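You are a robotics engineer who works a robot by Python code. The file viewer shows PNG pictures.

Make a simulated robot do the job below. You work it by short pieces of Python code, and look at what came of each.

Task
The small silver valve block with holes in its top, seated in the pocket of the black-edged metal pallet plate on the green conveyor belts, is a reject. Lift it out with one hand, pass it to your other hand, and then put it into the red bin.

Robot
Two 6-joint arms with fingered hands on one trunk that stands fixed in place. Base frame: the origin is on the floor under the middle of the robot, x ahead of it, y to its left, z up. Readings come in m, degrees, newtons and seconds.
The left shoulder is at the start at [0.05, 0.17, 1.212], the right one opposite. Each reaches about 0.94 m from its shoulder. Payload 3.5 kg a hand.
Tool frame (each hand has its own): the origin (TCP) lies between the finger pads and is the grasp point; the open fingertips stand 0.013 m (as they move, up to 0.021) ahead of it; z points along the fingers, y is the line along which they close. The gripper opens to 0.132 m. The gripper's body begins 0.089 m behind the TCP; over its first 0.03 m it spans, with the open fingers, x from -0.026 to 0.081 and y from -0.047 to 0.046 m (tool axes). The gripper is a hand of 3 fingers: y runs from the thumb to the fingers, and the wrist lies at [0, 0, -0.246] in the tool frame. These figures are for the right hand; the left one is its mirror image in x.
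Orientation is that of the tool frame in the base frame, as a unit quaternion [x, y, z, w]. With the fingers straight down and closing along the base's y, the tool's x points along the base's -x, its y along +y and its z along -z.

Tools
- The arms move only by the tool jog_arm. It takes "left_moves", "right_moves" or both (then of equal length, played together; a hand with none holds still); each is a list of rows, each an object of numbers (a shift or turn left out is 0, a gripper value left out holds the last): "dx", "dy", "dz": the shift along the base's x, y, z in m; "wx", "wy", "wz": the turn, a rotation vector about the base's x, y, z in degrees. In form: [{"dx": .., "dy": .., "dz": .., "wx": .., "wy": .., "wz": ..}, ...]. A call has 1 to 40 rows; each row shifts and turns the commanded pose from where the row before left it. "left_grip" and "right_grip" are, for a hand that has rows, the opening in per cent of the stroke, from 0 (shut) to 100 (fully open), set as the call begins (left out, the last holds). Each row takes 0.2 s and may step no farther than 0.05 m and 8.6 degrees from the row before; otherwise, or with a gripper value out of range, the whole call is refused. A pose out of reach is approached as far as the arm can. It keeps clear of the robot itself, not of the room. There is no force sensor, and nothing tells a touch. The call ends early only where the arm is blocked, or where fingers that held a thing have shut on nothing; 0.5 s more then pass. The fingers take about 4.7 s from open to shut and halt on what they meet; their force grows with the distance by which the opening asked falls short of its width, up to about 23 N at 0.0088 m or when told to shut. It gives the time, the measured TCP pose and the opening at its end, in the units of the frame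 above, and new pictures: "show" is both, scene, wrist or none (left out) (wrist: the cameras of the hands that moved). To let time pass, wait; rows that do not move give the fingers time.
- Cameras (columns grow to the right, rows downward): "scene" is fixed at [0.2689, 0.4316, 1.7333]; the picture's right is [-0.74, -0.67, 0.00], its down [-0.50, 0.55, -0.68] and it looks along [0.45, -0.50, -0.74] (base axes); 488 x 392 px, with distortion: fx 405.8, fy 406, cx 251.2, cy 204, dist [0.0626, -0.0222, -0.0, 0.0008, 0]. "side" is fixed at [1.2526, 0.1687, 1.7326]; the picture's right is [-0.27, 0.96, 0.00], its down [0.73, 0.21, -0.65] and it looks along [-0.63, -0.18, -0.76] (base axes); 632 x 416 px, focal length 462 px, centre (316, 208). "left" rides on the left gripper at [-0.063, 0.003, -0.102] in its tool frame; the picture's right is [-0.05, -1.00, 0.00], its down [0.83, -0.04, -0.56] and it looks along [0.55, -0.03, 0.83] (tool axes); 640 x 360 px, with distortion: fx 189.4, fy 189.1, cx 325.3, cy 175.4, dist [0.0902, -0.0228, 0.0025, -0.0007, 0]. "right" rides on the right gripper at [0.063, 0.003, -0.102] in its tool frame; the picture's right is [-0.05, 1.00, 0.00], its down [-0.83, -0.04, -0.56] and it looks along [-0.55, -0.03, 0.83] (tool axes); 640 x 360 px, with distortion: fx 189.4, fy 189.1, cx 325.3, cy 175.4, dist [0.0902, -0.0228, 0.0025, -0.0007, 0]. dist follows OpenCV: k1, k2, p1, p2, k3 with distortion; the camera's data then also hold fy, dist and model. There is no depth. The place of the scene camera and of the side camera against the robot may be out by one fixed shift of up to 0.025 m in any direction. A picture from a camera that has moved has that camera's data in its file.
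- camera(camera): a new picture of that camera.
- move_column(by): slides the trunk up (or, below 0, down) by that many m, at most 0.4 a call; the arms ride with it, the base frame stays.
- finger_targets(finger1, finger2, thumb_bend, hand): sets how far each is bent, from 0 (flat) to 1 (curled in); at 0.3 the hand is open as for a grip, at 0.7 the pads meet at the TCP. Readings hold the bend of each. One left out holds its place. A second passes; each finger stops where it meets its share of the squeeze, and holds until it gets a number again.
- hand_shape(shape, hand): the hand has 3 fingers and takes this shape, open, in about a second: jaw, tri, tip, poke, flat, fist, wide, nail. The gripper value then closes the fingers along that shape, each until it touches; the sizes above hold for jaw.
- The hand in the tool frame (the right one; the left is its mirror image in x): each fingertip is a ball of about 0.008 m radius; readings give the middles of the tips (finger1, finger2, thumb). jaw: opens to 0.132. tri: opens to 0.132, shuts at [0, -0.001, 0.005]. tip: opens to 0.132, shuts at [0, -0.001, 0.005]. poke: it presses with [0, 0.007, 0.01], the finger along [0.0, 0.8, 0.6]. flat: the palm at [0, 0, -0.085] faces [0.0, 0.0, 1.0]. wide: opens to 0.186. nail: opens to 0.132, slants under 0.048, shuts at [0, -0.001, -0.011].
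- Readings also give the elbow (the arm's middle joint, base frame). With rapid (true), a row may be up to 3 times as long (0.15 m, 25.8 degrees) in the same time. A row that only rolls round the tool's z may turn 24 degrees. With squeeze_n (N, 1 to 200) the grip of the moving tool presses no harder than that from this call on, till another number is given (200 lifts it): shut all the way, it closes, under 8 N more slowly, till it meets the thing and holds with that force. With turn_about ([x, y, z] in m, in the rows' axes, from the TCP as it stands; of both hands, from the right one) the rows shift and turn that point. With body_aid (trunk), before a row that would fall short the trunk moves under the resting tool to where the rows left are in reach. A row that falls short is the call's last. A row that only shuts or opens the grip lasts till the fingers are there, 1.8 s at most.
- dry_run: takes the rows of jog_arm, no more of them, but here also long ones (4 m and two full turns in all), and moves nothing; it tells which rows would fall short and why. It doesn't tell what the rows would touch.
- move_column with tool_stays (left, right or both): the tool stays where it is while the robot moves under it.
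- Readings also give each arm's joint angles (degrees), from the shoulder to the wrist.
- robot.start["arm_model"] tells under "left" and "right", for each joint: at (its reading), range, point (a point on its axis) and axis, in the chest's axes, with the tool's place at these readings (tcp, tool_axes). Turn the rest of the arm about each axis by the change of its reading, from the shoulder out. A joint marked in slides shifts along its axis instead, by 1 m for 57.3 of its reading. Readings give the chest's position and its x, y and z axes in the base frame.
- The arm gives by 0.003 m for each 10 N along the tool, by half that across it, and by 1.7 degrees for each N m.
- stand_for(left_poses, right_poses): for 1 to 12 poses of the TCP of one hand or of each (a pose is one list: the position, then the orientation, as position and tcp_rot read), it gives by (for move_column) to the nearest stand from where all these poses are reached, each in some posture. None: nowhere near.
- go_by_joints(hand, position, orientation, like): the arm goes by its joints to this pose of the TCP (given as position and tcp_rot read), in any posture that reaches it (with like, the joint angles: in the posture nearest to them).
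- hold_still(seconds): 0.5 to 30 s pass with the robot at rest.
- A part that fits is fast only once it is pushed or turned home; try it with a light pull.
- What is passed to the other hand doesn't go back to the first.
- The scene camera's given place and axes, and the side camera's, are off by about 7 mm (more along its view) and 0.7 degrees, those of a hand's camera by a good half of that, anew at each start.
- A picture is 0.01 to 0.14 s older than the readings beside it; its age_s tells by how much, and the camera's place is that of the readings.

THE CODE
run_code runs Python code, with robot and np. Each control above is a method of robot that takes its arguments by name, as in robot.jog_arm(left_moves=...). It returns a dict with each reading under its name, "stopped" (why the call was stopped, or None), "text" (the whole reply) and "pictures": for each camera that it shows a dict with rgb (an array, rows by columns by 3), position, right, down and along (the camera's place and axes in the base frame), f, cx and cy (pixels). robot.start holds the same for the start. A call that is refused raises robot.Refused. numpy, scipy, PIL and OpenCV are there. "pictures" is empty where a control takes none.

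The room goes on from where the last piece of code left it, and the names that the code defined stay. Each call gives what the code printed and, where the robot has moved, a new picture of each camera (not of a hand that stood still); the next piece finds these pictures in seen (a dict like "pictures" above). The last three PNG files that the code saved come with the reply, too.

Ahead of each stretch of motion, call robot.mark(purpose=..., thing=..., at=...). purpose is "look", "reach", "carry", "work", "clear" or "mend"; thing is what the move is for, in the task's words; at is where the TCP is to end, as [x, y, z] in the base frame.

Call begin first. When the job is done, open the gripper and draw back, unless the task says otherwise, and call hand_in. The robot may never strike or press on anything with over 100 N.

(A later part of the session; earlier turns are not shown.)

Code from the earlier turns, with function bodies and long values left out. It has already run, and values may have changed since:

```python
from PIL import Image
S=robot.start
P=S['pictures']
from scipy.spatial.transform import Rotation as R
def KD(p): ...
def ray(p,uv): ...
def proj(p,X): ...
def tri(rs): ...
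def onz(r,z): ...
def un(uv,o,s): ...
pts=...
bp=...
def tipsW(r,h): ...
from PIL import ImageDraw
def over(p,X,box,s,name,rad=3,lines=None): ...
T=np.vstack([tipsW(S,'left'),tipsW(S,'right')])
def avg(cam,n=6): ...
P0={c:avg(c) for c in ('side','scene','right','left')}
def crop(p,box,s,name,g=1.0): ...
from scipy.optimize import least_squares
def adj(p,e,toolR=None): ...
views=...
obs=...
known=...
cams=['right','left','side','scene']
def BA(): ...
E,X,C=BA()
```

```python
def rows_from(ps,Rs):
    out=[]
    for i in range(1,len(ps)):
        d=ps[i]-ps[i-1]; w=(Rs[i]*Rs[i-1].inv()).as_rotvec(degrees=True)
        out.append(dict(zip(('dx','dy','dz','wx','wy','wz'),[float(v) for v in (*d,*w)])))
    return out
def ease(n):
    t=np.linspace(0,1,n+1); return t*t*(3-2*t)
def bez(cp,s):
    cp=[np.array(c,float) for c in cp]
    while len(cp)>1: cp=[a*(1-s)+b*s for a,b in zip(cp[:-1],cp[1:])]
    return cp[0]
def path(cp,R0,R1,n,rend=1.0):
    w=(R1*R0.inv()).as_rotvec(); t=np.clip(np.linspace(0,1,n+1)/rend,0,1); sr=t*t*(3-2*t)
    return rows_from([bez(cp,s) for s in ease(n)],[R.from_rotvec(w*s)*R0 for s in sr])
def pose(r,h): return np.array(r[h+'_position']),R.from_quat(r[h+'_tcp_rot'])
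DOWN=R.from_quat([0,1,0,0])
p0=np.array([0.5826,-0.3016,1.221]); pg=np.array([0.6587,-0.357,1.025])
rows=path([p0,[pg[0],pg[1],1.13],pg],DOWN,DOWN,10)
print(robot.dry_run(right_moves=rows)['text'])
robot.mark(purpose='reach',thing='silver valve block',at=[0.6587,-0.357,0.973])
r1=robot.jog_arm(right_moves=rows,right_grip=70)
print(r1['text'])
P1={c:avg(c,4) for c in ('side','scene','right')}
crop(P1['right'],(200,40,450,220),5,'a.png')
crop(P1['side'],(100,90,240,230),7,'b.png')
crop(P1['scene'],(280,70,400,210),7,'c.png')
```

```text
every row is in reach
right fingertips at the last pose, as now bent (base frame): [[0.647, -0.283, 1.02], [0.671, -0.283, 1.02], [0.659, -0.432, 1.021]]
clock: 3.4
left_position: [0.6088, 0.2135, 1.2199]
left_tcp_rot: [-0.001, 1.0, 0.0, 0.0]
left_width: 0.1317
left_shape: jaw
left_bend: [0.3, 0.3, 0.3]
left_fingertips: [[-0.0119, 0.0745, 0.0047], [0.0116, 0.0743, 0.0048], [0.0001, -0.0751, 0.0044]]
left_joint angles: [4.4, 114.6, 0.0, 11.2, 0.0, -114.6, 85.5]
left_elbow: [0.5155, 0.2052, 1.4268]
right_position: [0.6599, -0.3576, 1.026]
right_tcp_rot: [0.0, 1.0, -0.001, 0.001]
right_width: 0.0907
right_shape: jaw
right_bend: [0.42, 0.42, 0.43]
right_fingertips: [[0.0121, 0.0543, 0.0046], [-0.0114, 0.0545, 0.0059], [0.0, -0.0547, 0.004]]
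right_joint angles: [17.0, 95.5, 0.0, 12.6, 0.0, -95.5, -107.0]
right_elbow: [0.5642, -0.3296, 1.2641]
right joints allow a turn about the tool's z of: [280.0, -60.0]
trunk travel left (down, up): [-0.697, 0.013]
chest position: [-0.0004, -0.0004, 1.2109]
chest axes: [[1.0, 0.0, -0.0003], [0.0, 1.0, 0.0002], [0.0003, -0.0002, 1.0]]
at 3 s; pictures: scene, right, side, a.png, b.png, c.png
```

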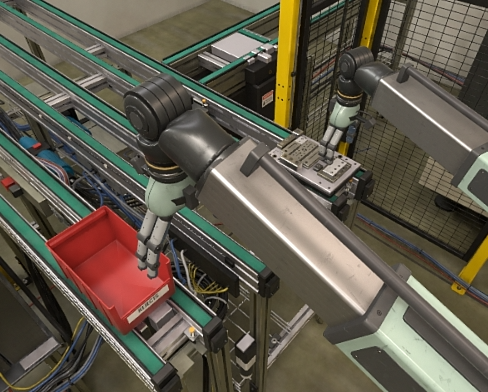

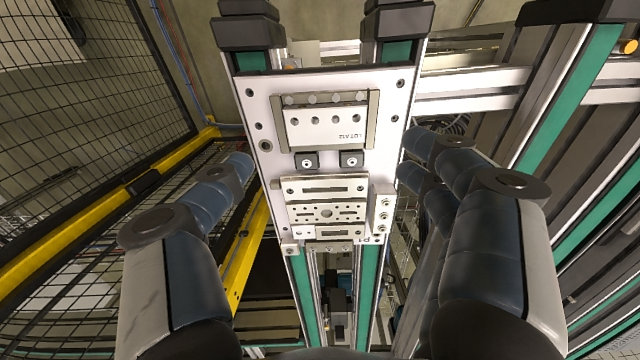

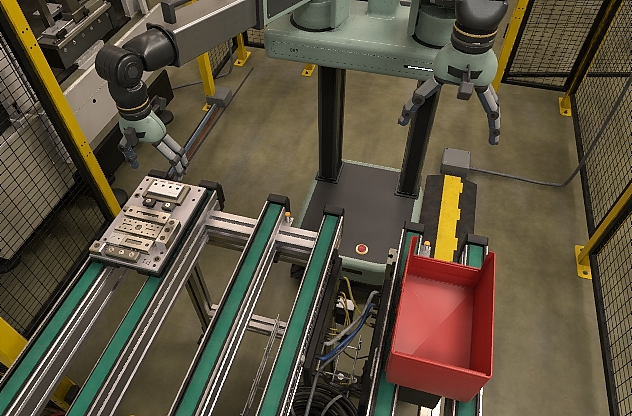

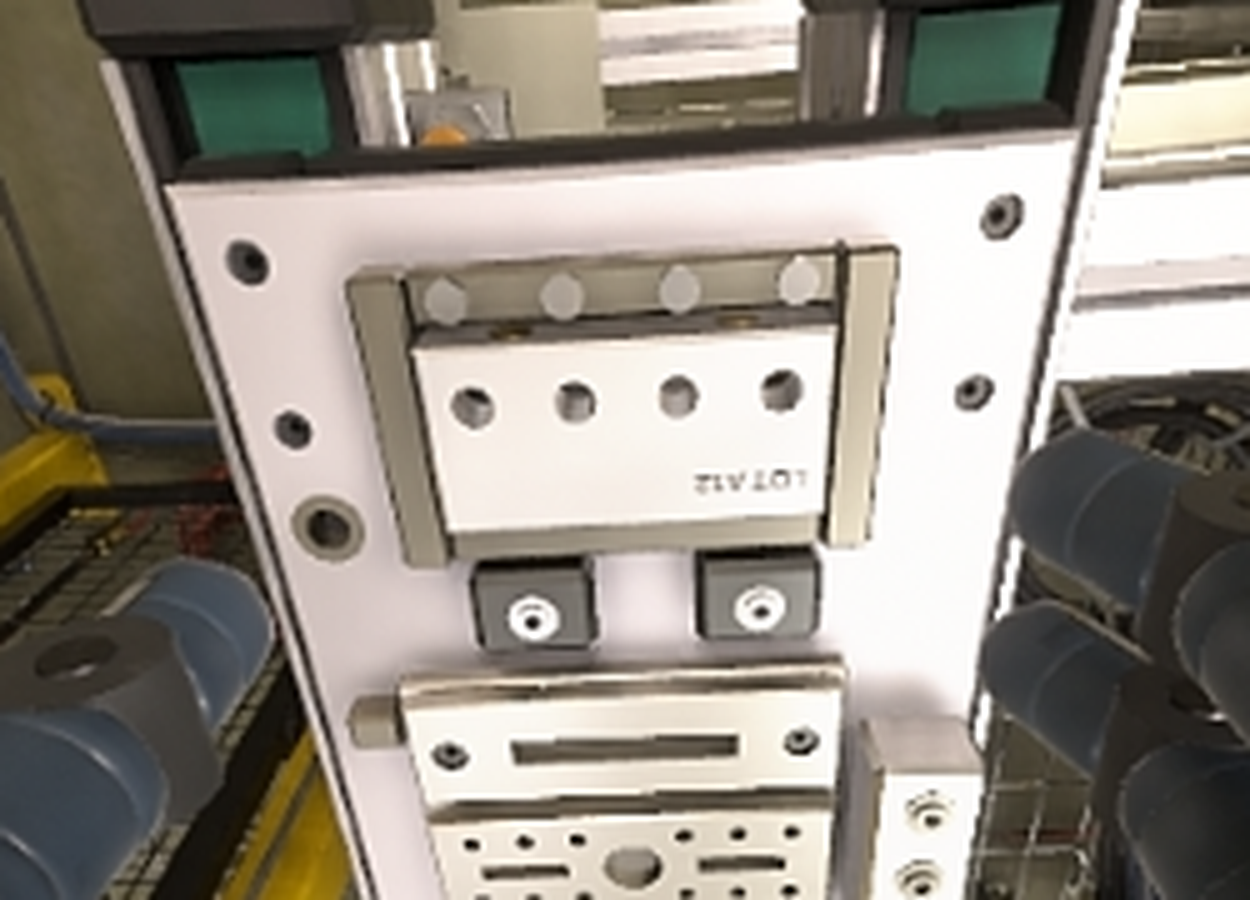

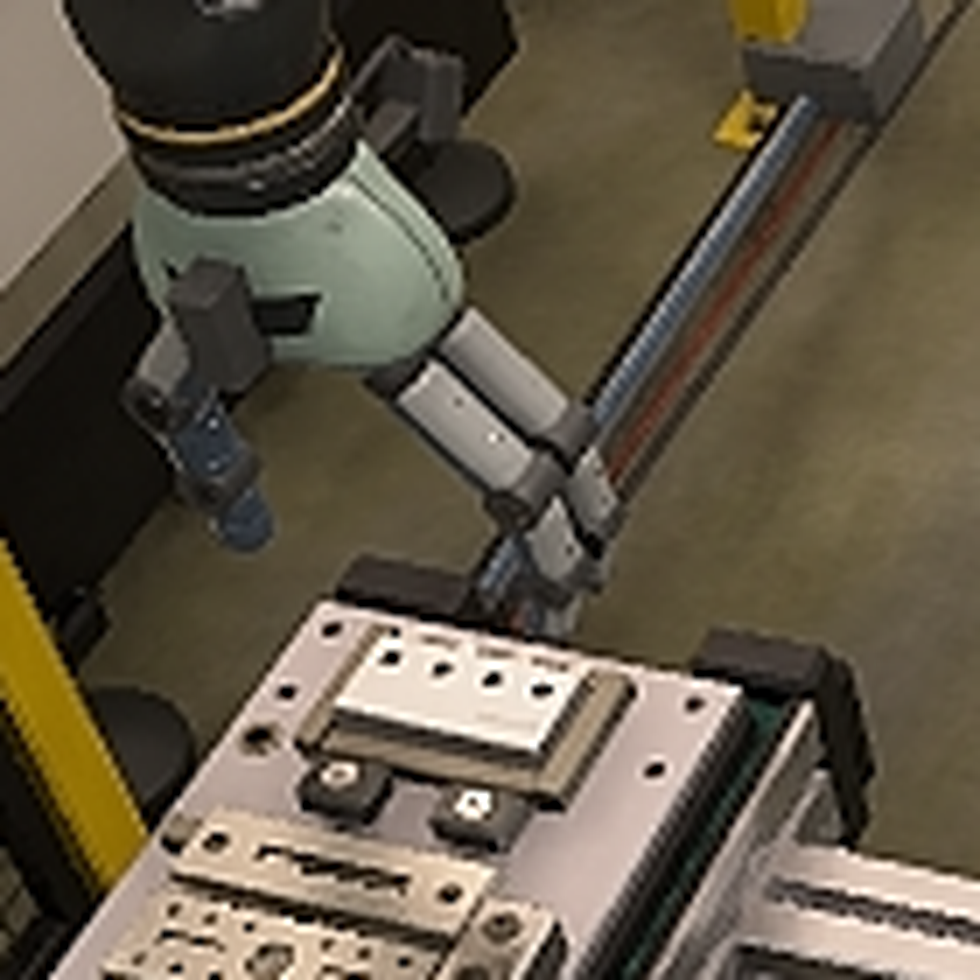

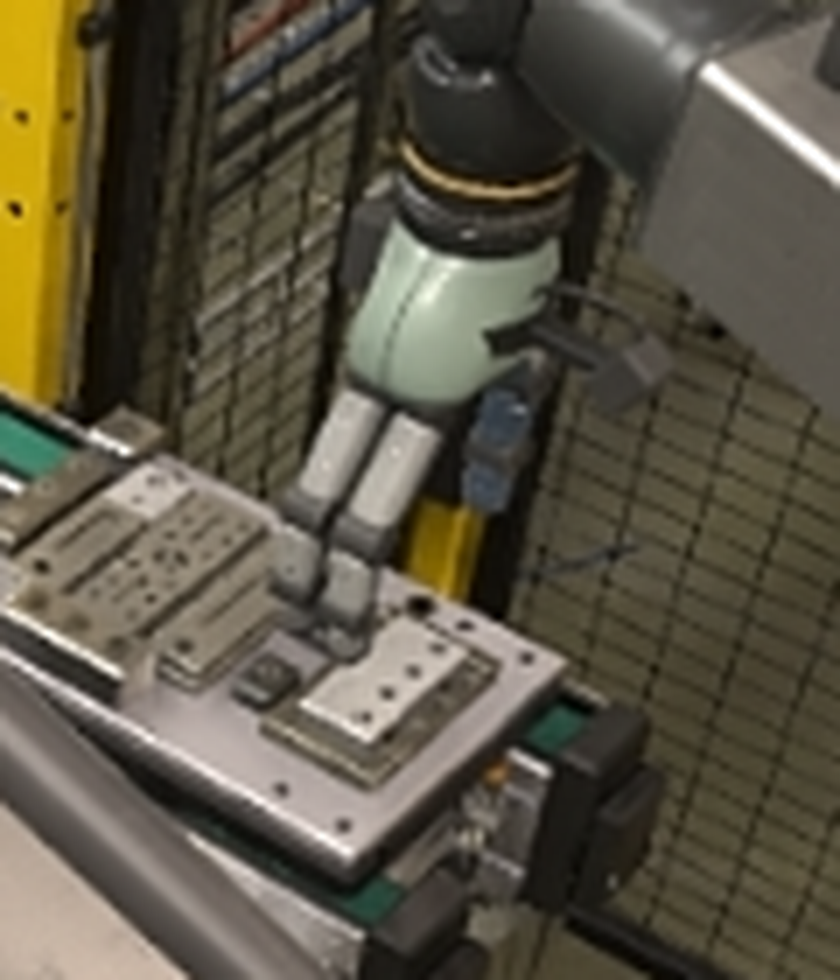

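```python
views['r1']=(P1['right'],'right',R.from_quat(r1['right_tcp_rot']))
o1={'h1':(472,407),'h2':(575,402),'h3':(678,396),'h4':(782,390),'c1':(413,349),'c2':(836,324),'c3':(823,512),'c4':(447,533),
'p1':(248,263),'p2':(293,429),'p3':(328,527),'p4':(1001,216),'p5':(973,391),'k1':(347,281),'k2':(897,250),'k3':(866,545),'s1':(532,619),'s2':(760,607)}
for k,uv in o1.items(): obs.append((k,'r1',un(uv,(200,40),5),0.3 if k[0] in 'hp' else 0.6))
T1=tipsW(r1,'right')
known+=[(T1[2],'side',un((246,526),(100,90),7),0.8),(T1[2],'scene',un((487,490),(280,70),7),1.0),(T1[0],'scene',un((345,638),(280,70),7),1.0)]
E,X,C=BA()
print(E)
for k in X: print(k,X[k],C[k])
def ball(p,c,r=0.008):
    d=c-p['position']; d/=np.linalg.norm(d); a=np.cross(d,[0.1,0.2,1]); a/=np.linalg.norm(a); b=np.cross(d,a)
    return [c+r*(np.cos(t)*a+np.sin(t)*b) for t in np.linspace(0,2*np.pi,40)]
pa=adj(P1['right'],E['right'],views['r1'][2])
over(pa,T1,(190,100,480,220),5,'a.png',lines=[ball(pa,c) for c in T1])
over(P1['right'],T1,(190,100,480,220),5,'b.png',lines=[ball(P1['right'],c) for c in T1])
```

```text
cost 19.642054590053522 125
{'right': array([-0.0027, -0.0022, -0.0006, -0.0015, -0.0035, -0.0015]), 'left': array([-0., -0.,  0.,  0.,  0.,  0.]), 'side': array([-0.0095, -0.0028, -0.0085, -0.0052, -0.0099, -0.0013]), 'scene': array([-0.0118,  0.0053,  0.0086,  0.0037, -0.0009, -0.0029])}
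bot_front_R [0.7119 0.199  0.9195] [0.0023 0.0022 0.0029]
c1 [ 0.6418 -0.3931  0.961 ] [0.0013 0.0015 0.0024]
c2 [ 0.6416 -0.3215  0.9607] [0.0012 0.0013 0.0021]
c3 [ 0.6758 -0.3212  0.9598] [0.0013 0.0013 0.002 ]
c4 [ 0.6754 -0.3928  0.962 ] [0.0014 0.0015 0.0023]
front_top_L [0.707  0.3407 1.043 ] [0.0023 0.0018 0.0028]
front_top_R [0.709  0.1938 1.0433] [0.0022 0.0017 0.0028]
h1 [ 0.6518 -0.3846  0.9619] [0.0011 0.0013 0.0016]
h2 [ 0.6519 -0.3665  0.9617] [0.0011 0.0013 0.0016]
h3 [ 0.6518 -0.3485  0.9617] [0.0011 0.0013 0.0016]
h4 [ 0.6518 -0.3304  0.9617] [0.0011 0.0013 0.0015]
k1 [ 0.633  -0.4053  0.9493] [0.0013 0.0016 0.0026]
k2 [ 0.6322 -0.3109  0.9527] [0.0012 0.0013 0.0021]
k3 [ 0.6862 -0.3108  0.9534] [0.0013 0.0013 0.002 ]
lip_L [0.7086 0.3287 0.9851] [0.0024 0.0019 0.0032]
lip_R [0.7098 0.2045 0.9852] [0.0023 0.0018 0.0031]
p1 [ 0.6307 -0.4237  0.943 ] [0.0012 0.0014 0.0017]
p2 [ 0.6606 -0.4236  0.9432] [0.0012 0.0014 0.0017]
p3 [ 0.6812 -0.4214  0.9442] [0.0012 0.0014 0.0017]
p4 [ 0.6301 -0.2915  0.9438] [0.0011 0.0012 0.0016]
p5 [ 0.66   -0.2913  0.9439] [0.0011 0.0012 0.0016]
rear_top_L [0.9365 0.3407 1.0448] [0.0022 0.0019 0.0025]
rear_top_R [0.9378 0.195  1.0433] [0.0021 0.0017 0.0024]
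s1 [ 0.6984 -0.3796  0.9563] [0.0014 0.0014 0.0022]
s2 [ 0.6979 -0.3323  0.9566] [0.0014 0.0013 0.002 ]
at 3 s; pictures: a.png, b.png
```

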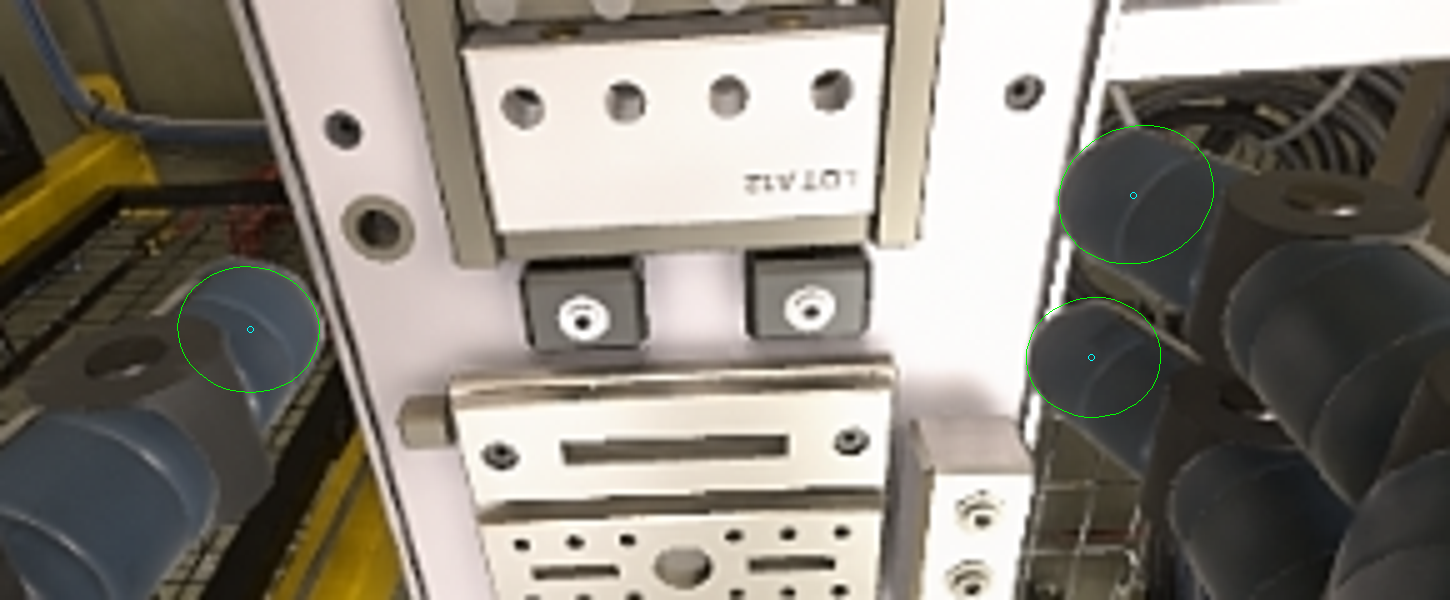

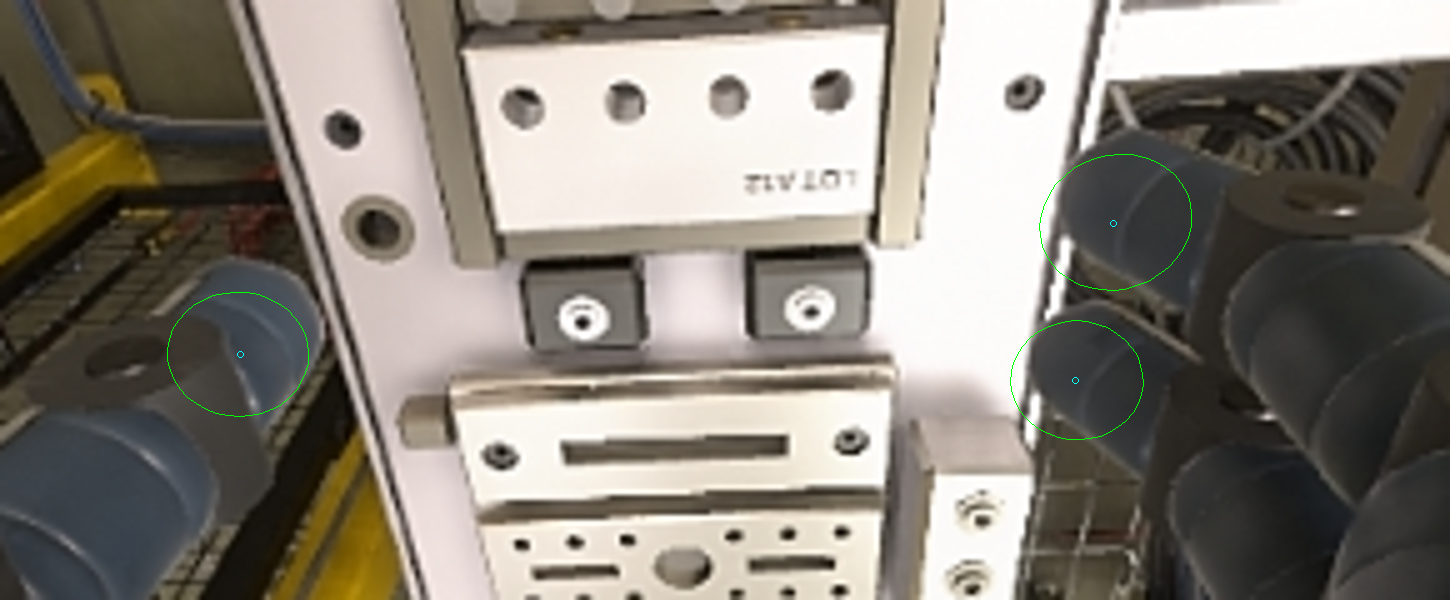

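```python
p,Q=pose(r1,'right')
tg=np.array([0.6590,-0.3573,0.9650])
rows=path([p,tg],DOWN,DOWN,7)
r2=robot.jog_arm(right_moves=rows,right_grip=63)
def show(r,hs=('left','right')):
    print('stopped',r['stopped'],'clock',r['clock'],'chest',r['chest position'])
    for h in hs:
        for k in ('position','tcp_rot','width','bend','fingertips','joint angles'): print(h,k,r[h+'_'+k])
show(r2,['right'])
P2={c:avg(c,4) for c in ('side','scene','right')}
crop(P2['right'],(200,90,450,240),5,'a.png')
crop(P2['side'],(125,150,205,220),12,'b.png')
crop(P2['scene'],(295,130,375,200),12,'c.png')
```

```text
stopped None clock 5.4 chest [-0.0006, -0.0003, 1.211]
right position [0.6578, -0.3574, 0.9666]
right tcp_rot [0.0, 1.0, -0.001, 0.001]
right width 0.0818
right bend [0.45, 0.45, 0.46]
right fingertips [[0.012, 0.0494, 0.0045], [-0.0125, 0.049, 0.0041], [0.0002, -0.0518, 0.005]]
right joint angles [17.0, 90.1, 0.0, 12.3, 0.0, -90.1, -107.0]
at 5 s; pictures: scene, right, side, a.png, b.png, c.png
```

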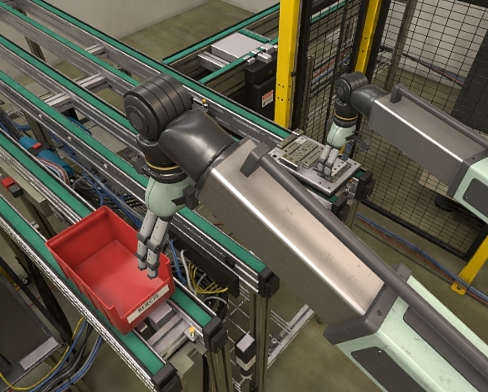

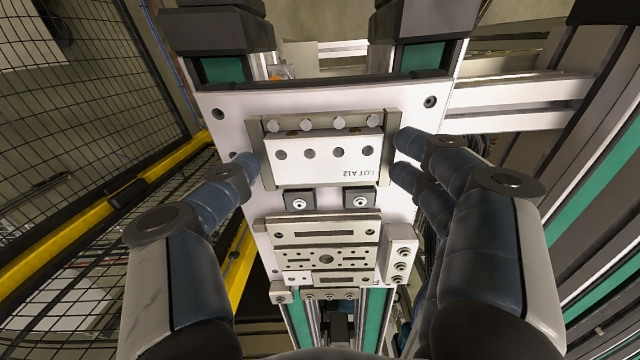

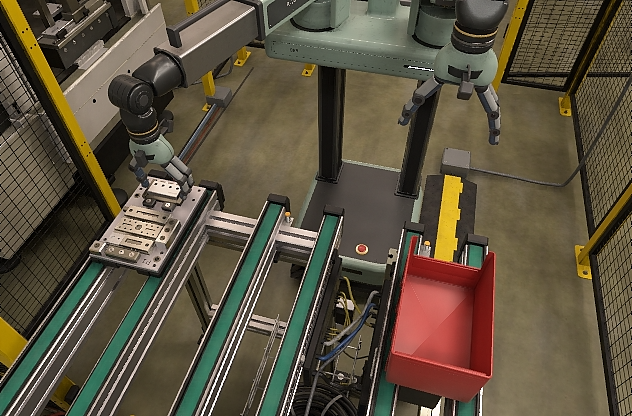

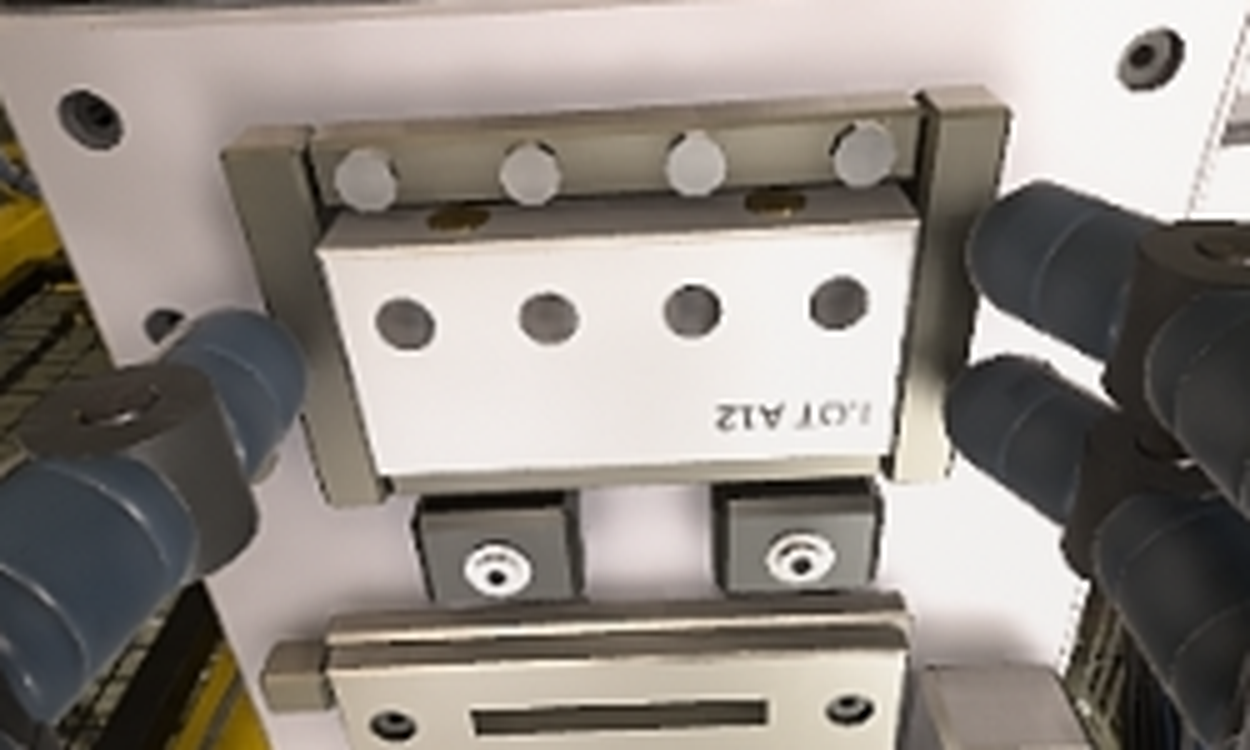

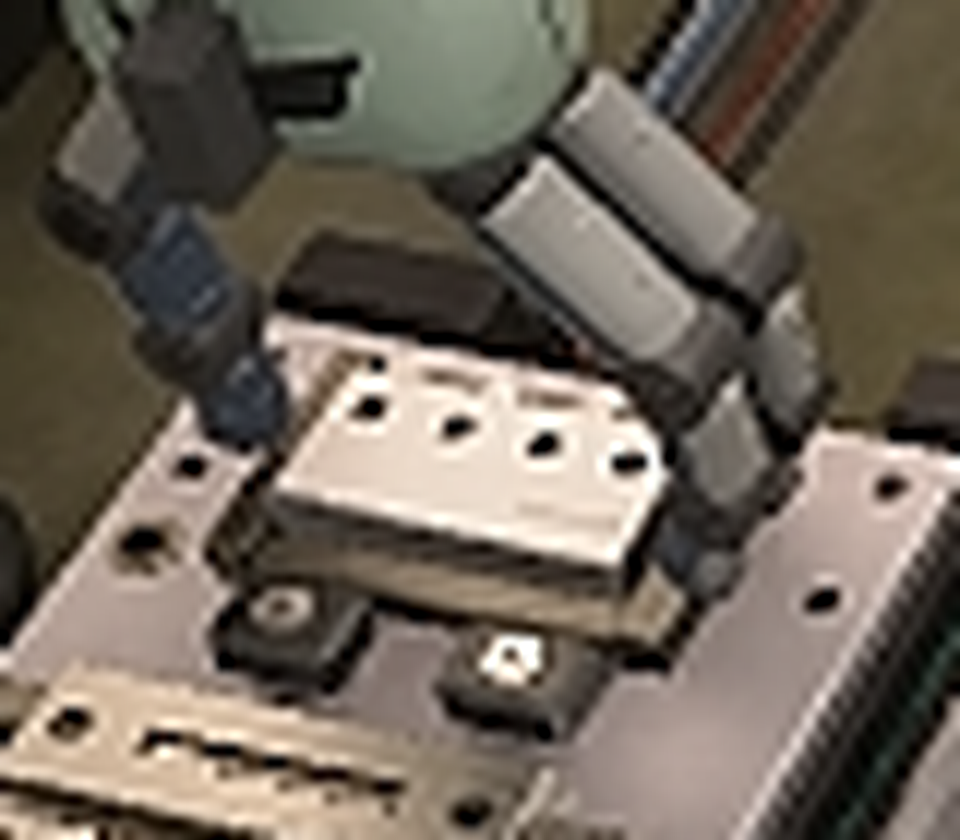

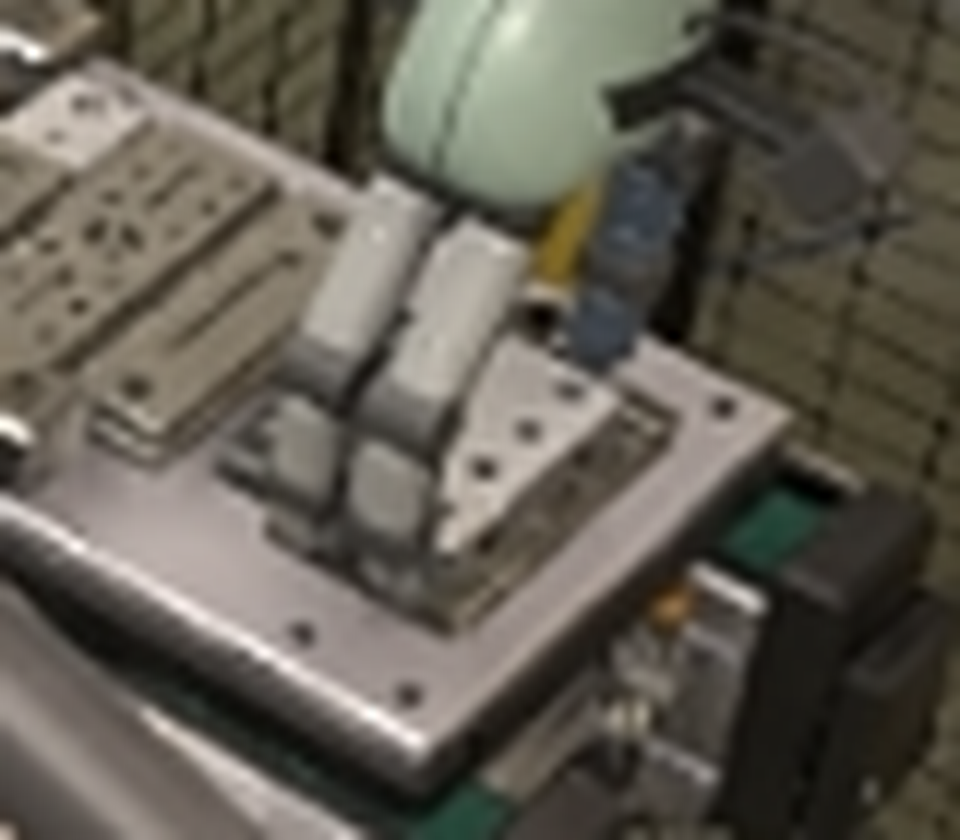

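```python
views['r2']=(P2['right'],'right',R.from_quat(r2['right_tcp_rot']))
o2={'h1':(406,323),'h2':(549,318),'h3':(693,311),'h4':(838,302),'c1':(319,251),'c2':(917,222),'c3':(886,455),'c4':(381,476),
'p1':(92,119),'p4':(1151,59),'k1':(221,150),'k2':(1009,106),'k3':(948,478),'s1':(497,572),'s2':(801,560)}
for k,uv in o2.items(): obs.append((k,'r2',un(uv,(200,90),5),0.3 if k[0] in 'hp' else 0.6))
E,X,C=BA()
print(E)
for k in X:
    if len(k)==2: print(k,X[k],C[k])
T2=tipsW(r2,'right'); print(T2)
pa=adj(P2['right'],E['right'],views['r2'][2])
zp=np.mean([X[k][2] for k in('p1','p4','p2','p5')])
print('plate',zp,'rim foot',onz(ray(pa,un((985,86),(200,90),5)),zp),onz(ray(pa,un((247,126),(200,90),5)),zp))
for z in (0.949,0.950,0.951,0.952,0.953): print(z,[onz(ray(pa,un(uv,(200,90),5)),z) for uv in [(1009,106),(221,150),(948,478),(329,505)]])
over(pa,T2,(200,90,450,240),5,'a.png',lines=[ball(pa,c) for c in T2])
```

```text
cost 66.1877119218548 155
{'right': array([-0.0038, -0.0014, -0.0006,  0.0073,  0.0004, -0.0122]), 'left': array([ 0.,  0., -0., -0., -0.,  0.]), 'side': array([-0.0106,  0.0013, -0.01  , -0.0078, -0.0087,  0.0031]), 'scene': array([-0.0103,  0.0056,  0.0088, -0.0009,  0.0077,  0.0039])}
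c1 [ 0.6424 -0.3936  0.9625] [0.0013 0.0014 0.0021]
c2 [ 0.6419 -0.3226  0.9606] [0.0012 0.0013 0.0019]
c3 [ 0.676  -0.3222  0.96  ] [0.0013 0.0013 0.0018]
c4 [ 0.676  -0.3928  0.9622] [0.0014 0.0014 0.0019]
h1 [ 0.6522 -0.3851  0.9625] [0.0011 0.0013 0.0015]
h2 [ 0.6522 -0.3672  0.9623] [0.0011 0.0012 0.0015]
h3 [ 0.652  -0.3492  0.962 ] [0.0011 0.0012 0.0015]
h4 [ 0.6518 -0.3312  0.9615] [0.0011 0.0012 0.0015]
k1 [ 0.6334 -0.406   0.9519] [0.0012 0.0015 0.0022]
k2 [ 0.6318 -0.3117  0.9522] [0.0012 0.0013 0.0019]
k3 [ 0.6858 -0.311   0.9532] [0.0013 0.0013 0.0018]
p1 [ 0.6315 -0.4243  0.9445] [0.0012 0.0013 0.0016]
p2 [ 0.6614 -0.4237  0.9442] [0.0012 0.0013 0.0016]
p3 [ 0.682  -0.4213  0.9451] [0.0012 0.0013 0.0016]
p4 [ 0.6296 -0.2925  0.9433] [0.0011 0.0012 0.0015]
p5 [ 0.6594 -0.2919  0.9439] [0.0011 0.0012 0.0015]
s1 [ 0.6987 -0.3797  0.9572] [0.0014 0.0013 0.0019]
s2 [ 0.6977 -0.3325  0.9571] [0.0014 0.0013 0.0018]
[[ 0.6458 -0.308   0.962 ]
 [ 0.6703 -0.3084  0.9624]
 [ 0.6576 -0.4092  0.9617]]
plate 0.9440079170104341 rim foot [ 0.6313 -0.3122  0.944 ] [ 0.6328 -0.4058  0.944 ]
0.949 [array([ 0.6325, -0.3107,  0.949 ]), array([ 0.6343, -0.4078,  0.949 ]), array([ 0.6888, -0.3095,  0.949 ]), array([ 0.6908, -0.4068,  0.949 ])]
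0.95 [array([ 0.6322, -0.311 ,  0.95  ]), array([ 0.634 , -0.4073,  0.95  ]), array([ 0.6881, -0.3099,  0.95  ]), array([ 0.6901, -0.4063,  0.95  ])]
0.951 [array([ 0.6319, -0.3114,  0.951 ]), array([ 0.6337, -0.4069,  0.951 ]), array([ 0.6873, -0.3102,  0.951 ]), array([ 0.6893, -0.4059,  0.951 ])]
0.952 [array([ 0.6316, -0.3118,  0.952 ]), array([ 0.6334, -0.4064,  0.952 ]), array([ 0.6866, -0.3106,  0.952 ]), array([ 0.6885, -0.4055,  0.952 ])]
0.953 [array([ 0.6314, -0.3121,  0.953 ]), array([ 0.6331, -0.406 ,  0.953 ]), array([ 0.6858, -0.311 ,  0.953 ]), array([ 0.6878, -0.405 ,  0.953 ])]
at 5 s; pictures: a.png
```

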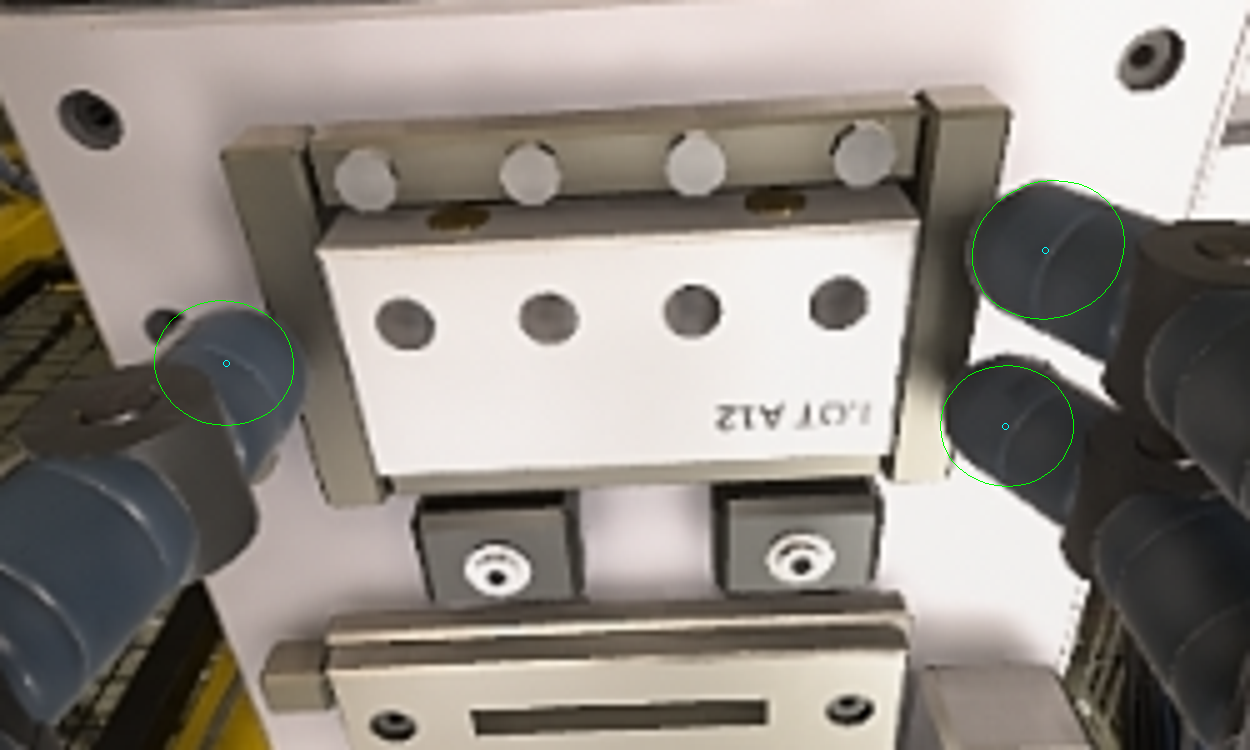

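```python
def BA2():
    names=sorted({o[0] for o in obs}); vs=[v for v in views if v[0] in 'rl']
    X0=np.array([tri([ray(views[v][0],uv) for k,v,uv,s in obs if k==n])[0] for n in names]); n0=27+6*len(vs)
    def unpack(x):
        E={c:x[6*i:6*i+6].copy() for i,c in enumerate(cams)}
        for c in('side','scene'): E[c][:3]+=x[24:27]
        N={v:x[27+6*i:33+6*i] for i,v in enumerate(vs)}
        return E,N,dict(zip(names,x[n0:].reshape(-1,3)))
    def res(x):
        E,N,X=unpack(x); r=[]
        for v,(p,c,Q) in views.items():
            o=[(X[k],uv,s) for k,vv,uv,s in obs if vv==v]+[(Y,uv,s) for Y,vv,uv,s in known if vv==v]
            if not o: continue
            r.append(((proj(adj(p,E[c]+N.get(v,0),Q),np.array([a[0] for a in o]))-np.array([a[1] for a in o]))/np.array([a[2] for a in o])[:,None]).ravel())
        for g in (['h1','h2','h3','h4','c1','c2','c3','c4'],['p1','p2','p4','p5'],['k1','k2','k3']):
            z=np.array([X[k][2] for k in g]); r.append((z-z.mean())/0.0002)
        sg=np.r_[[.0025]*3,[.005]*3,[.0025]*3,[.005]*3,[.005]*3,[.008]*3,[.005]*3,[.008]*3,[.012]*3,([.0006]*3+[.001]*3)*len(vs)]
        return np.concatenate(r+[x[:n0]/sg])
    s=least_squares(res,np.r_[np.zeros(n0),X0.ravel()],x_scale=0.001)
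    print('cost',s.cost,len(s.fun)-len(s.x))
    return unpack(s.x)
E,N,X=BA2(); print(E,N)
for k in X:
    if len(k)==2: print(k,X[k])
pa=adj(P2['right'],E['right']+N['r2'],views['r2'][2])
T2c=T2+views['r2'][2].apply(N['r2'][:3]); print(T2c)
print(P2['right']['position']-np.array(r2['right_position']),P1['right']['position']-np.array(r1['right_position']),P['right']['position']-np.array(S['right_position']))
over(pa,T2c,(200,90,450,240),5,'a.png',lines=[ball(pa,c) for c in T2c])
```

```text
cost 27.91620273659841 170
{'right': array([-0.0028, -0.0012, -0.0006,  0.0024, -0.0023, -0.0008]), 'left': array([-0.,  0., -0., -0., -0., -0.]), 'side': array([-0.0084, -0.0034, -0.0093, -0.0061, -0.009 , -0.0027]), 'scene': array([-0.0106,  0.006 ,  0.0082,  0.002 ,  0.0011, -0.0027])} {'r0': array([-0.0001,  0.0001,  0.    , -0.0001, -0.0001, -0.    ]), 'l0': array([ 0., -0., -0.,  0.,  0.,  0.]), 'r1': array([ 0.0002, -0.0006, -0.0002,  0.0003,  0.0001, -0.0001]), 'r2': array([-0.0002,  0.0004,  0.0001, -0.0001, -0.0001,  0.0001])}
c1 [ 0.6415 -0.3933  0.9618]
c2 [ 0.6414 -0.3223  0.9618]
c3 [ 0.675  -0.3223  0.9618]
c4 [ 0.6753 -0.3928  0.9618]
h1 [ 0.6516 -0.3849  0.9618]
h2 [ 0.6517 -0.3668  0.9618]
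h3 [ 0.6516 -0.3488  0.9618]
h4 [ 0.6515 -0.3308  0.9618]
k1 [ 0.6321 -0.4049  0.9528]
k2 [ 0.6317 -0.3111  0.9528]
k3 [ 0.6862 -0.3108  0.9528]
p1 [ 0.6303 -0.4239  0.9437]
p2 [ 0.6602 -0.4238  0.9437]
p3 [ 0.6809 -0.4218  0.9445]
p4 [ 0.6297 -0.2918  0.9438]
p5 [ 0.6597 -0.2917  0.9438]
s1 [ 0.6981 -0.3799  0.957 ]
s2 [ 0.6975 -0.3326  0.9573]
[[ 0.646  -0.3076  0.9619]
 [ 0.6705 -0.308   0.9623]
 [ 0.6578 -0.4088  0.9616]]
[-0.0631  0.0043  0.1013] [-0.0631  0.005   0.1012] [-0.0625  0.0033  0.1005]
at 5 s; pictures: a.png
```

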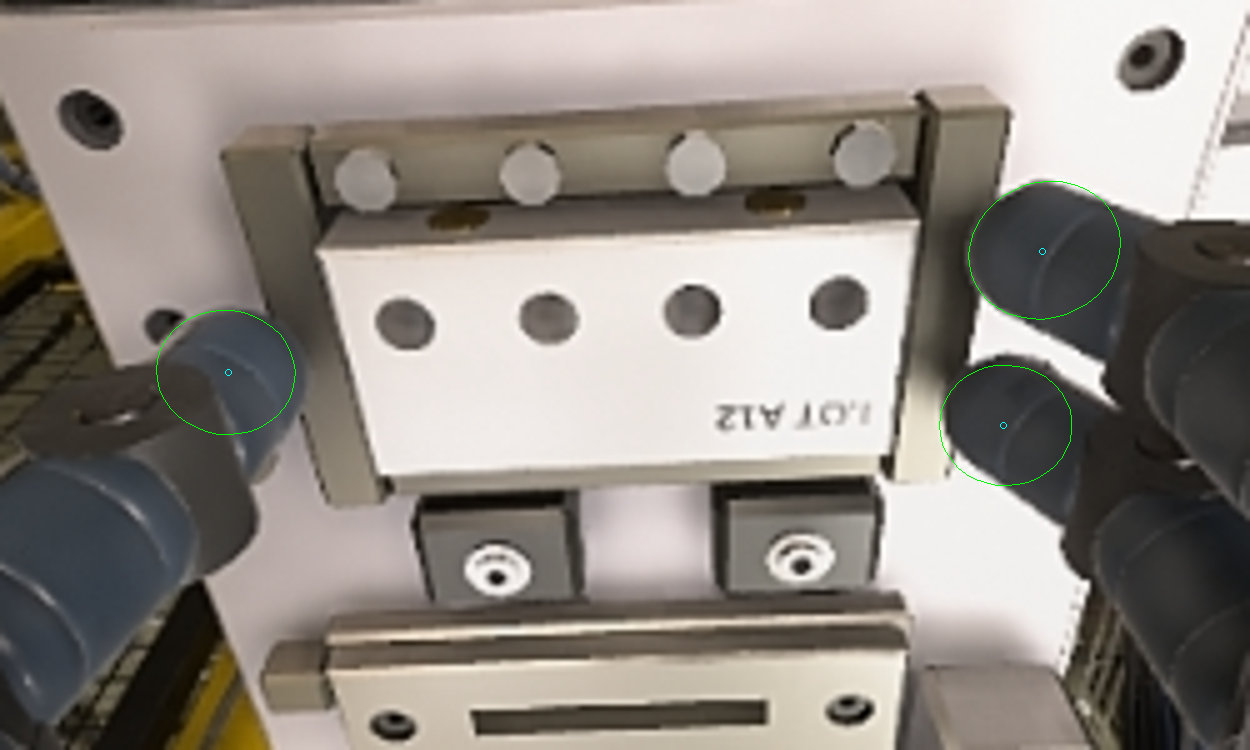

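```python
r=robot.jog_arm(right_moves=[{'dz':-0.0022}])
show(r,['right'])
r3=robot.jog_arm(right_moves=[{}],right_grip=0,squeeze_n=14)
show(r3,['right'])
P3={c:avg(c,3) for c in ('side','right')}
crop(P3['right'],(200,90,450,240),5,'a.png')
crop(P3['side'],(125,150,205,220),12,'b.png')
```

```text
stopped None clock 5.9 chest [-0.0008, -0.0002, 1.211]
right position [0.658, -0.3567, 0.9645]
right tcp_rot [0.0, 1.0, -0.001, 0.001]
right width 0.0831
right bend [0.45, 0.45, 0.45]
right fingertips [[0.0124, 0.0501, 0.0049], [-0.0124, 0.05, 0.0054], [-0.0001, -0.0507, 0.0043]]
right joint angles [17.1, 90.0, 0.0, 12.3, 0.0, -90.0, -107.0]
stopped None clock 7.4 chest [-0.0009, -0.0001, 1.211]
right position [0.6569, -0.3561, 0.9655]
right tcp_rot [0.0, 1.0, -0.001, 0.002]
right width 0.0721
right bend [0.47, 0.47, 0.49]
right fingertips [[0.0121, 0.0456, 0.0043], [-0.0127, 0.0445, 0.0051], [-0.0003, -0.044, 0.004]]
right joint angles [17.1, 90.1, 0.0, 12.3, 0.1, -90.0, -107.0]
at 7 s; pictures: scene, right, side, a.png, b.png
```

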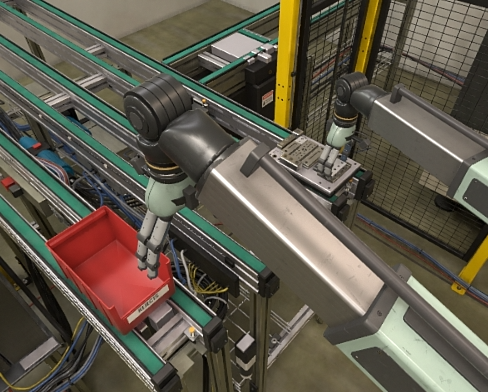

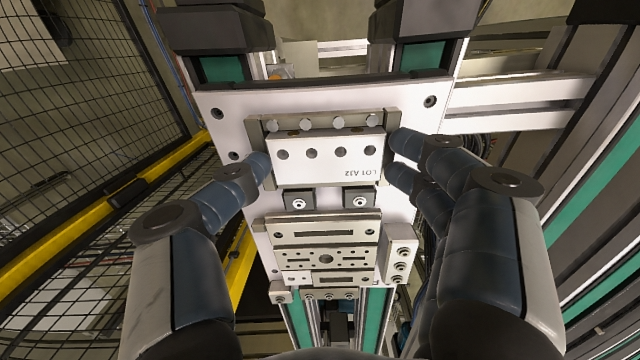

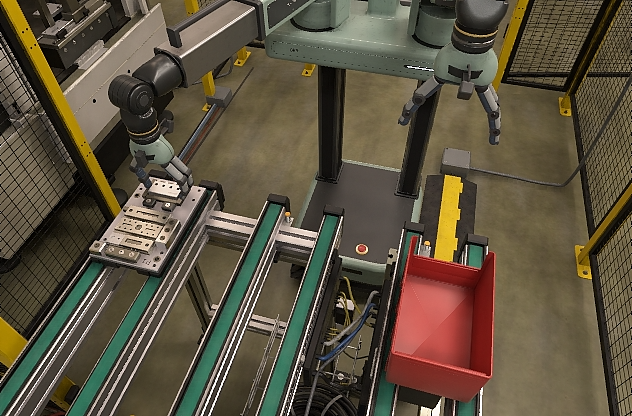

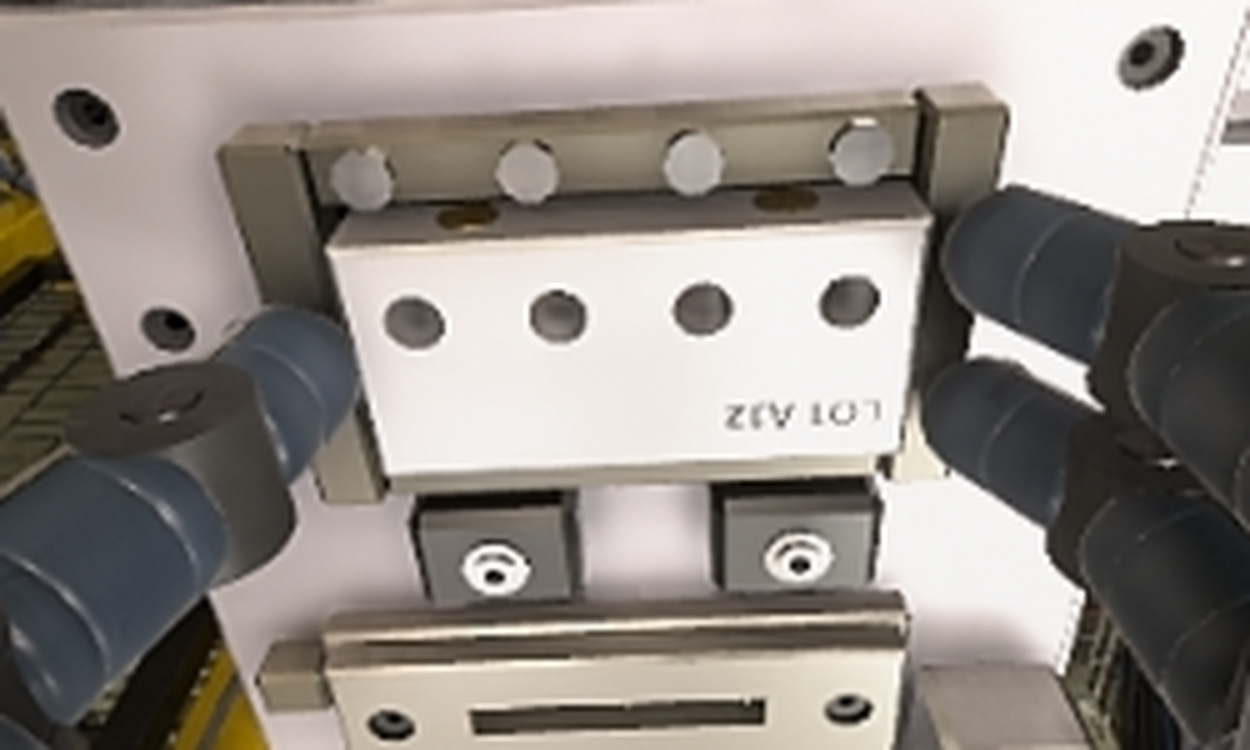

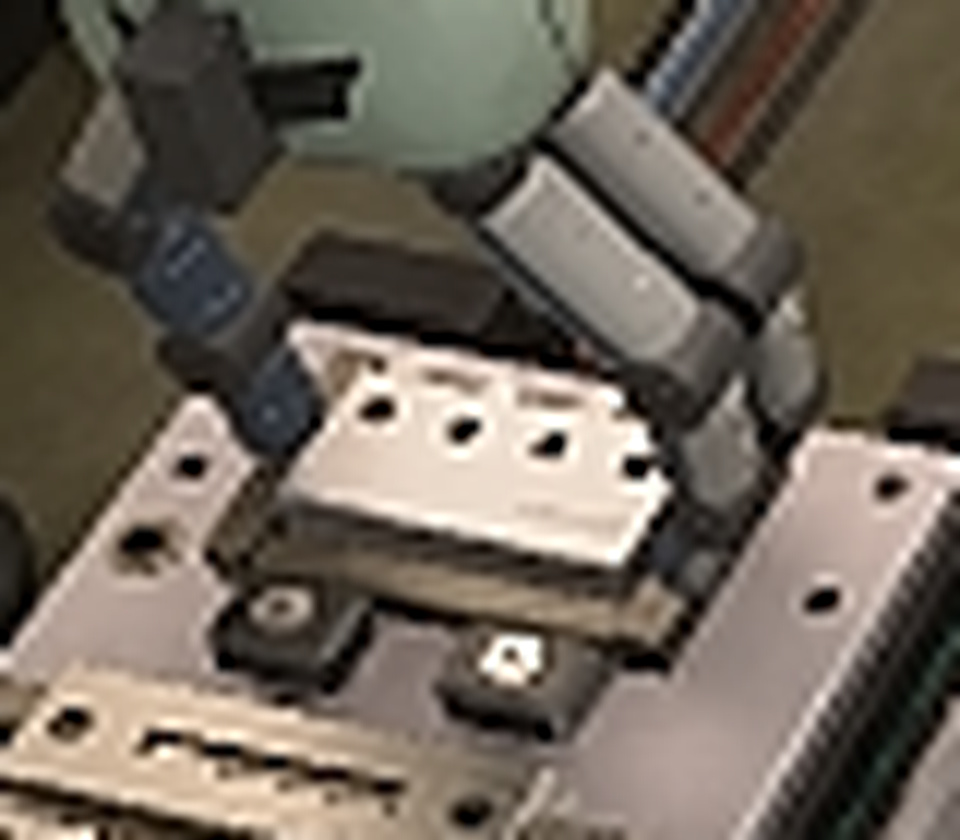

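```python
r=robot.camera(camera='right'); print(r['text'][:1500])
pp=avg('right',6)
crop(pp,(360,115,425,200),12,'a.png',0.6)
crop(pp,(230,130,295,200),12,'b.png',0.6)
pa=adj(pp,E['right'],R.from_quat(r3['right_tcp_rot']))
for uv in [(415,322),(558,316),(703,308),(850,300),(328,250),(933,218),(899,453),(389,474)]: print(onz(ray(pa,un(uv,(200,90),5)),0.9618))
print(tipsW(r3,'right'))
```

```text
taken
[ 0.6516 -0.384   0.9618]
[ 0.6516 -0.3661  0.9618]
[ 0.6514 -0.3479  0.9618]
[ 0.6513 -0.3298  0.9618]
[ 0.6416 -0.3925  0.9618]
[ 0.6412 -0.3211  0.9618]
[ 0.6749 -0.3213  0.9618]
[ 0.675  -0.3918  0.9618]
[[ 0.6448 -0.3105  0.9611]
 [ 0.6696 -0.3116  0.9604]
 [ 0.6572 -0.4001  0.9616]]
at 7 s; pictures: a.png, b.png
```

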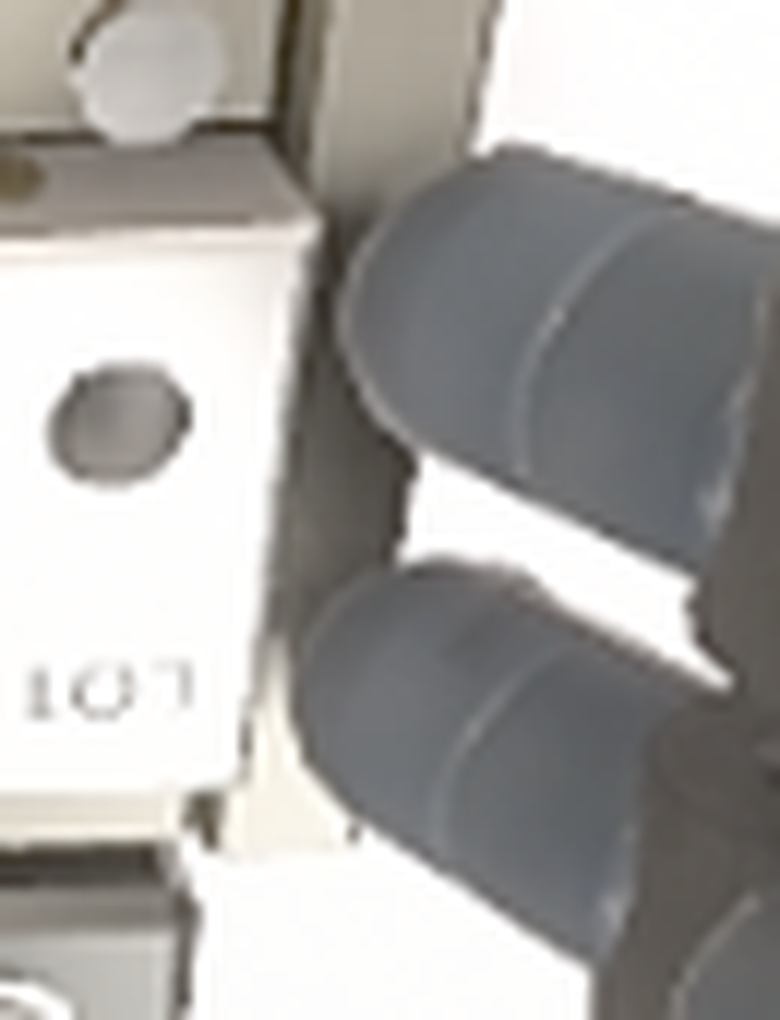

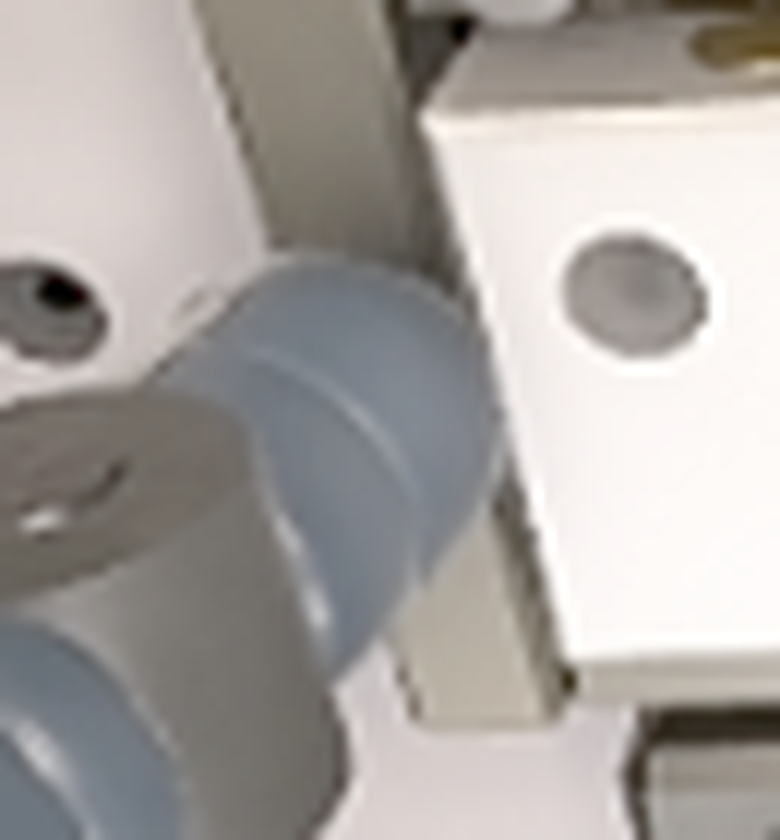

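```python
r4=robot.jog_arm(right_moves=[{'dz':0.0008}])
show(r4,['right'])
pp=avg('right',4)
crop(pp,(200,90,450,240),5,'a.png',0.7)
```

```text
stopped None clock 8.1 chest [-0.0007, -0.0002, 1.2109]
right position [0.6569, -0.3564, 0.9658]
right tcp_rot [0.0, 1.0, 0.003, 0.0]
right width 0.0705
right bend [0.48, 0.48, 0.5]
right fingertips [[0.0124, 0.0443, 0.0047], [-0.0127, 0.0445, 0.0051], [0.0009, -0.0433, 0.0039]]
right joint angles [17.2, 90.1, 0.0, 12.4, 0.3, -90.1, -107.2]
at 8 s; pictures: scene, side, a.png
```

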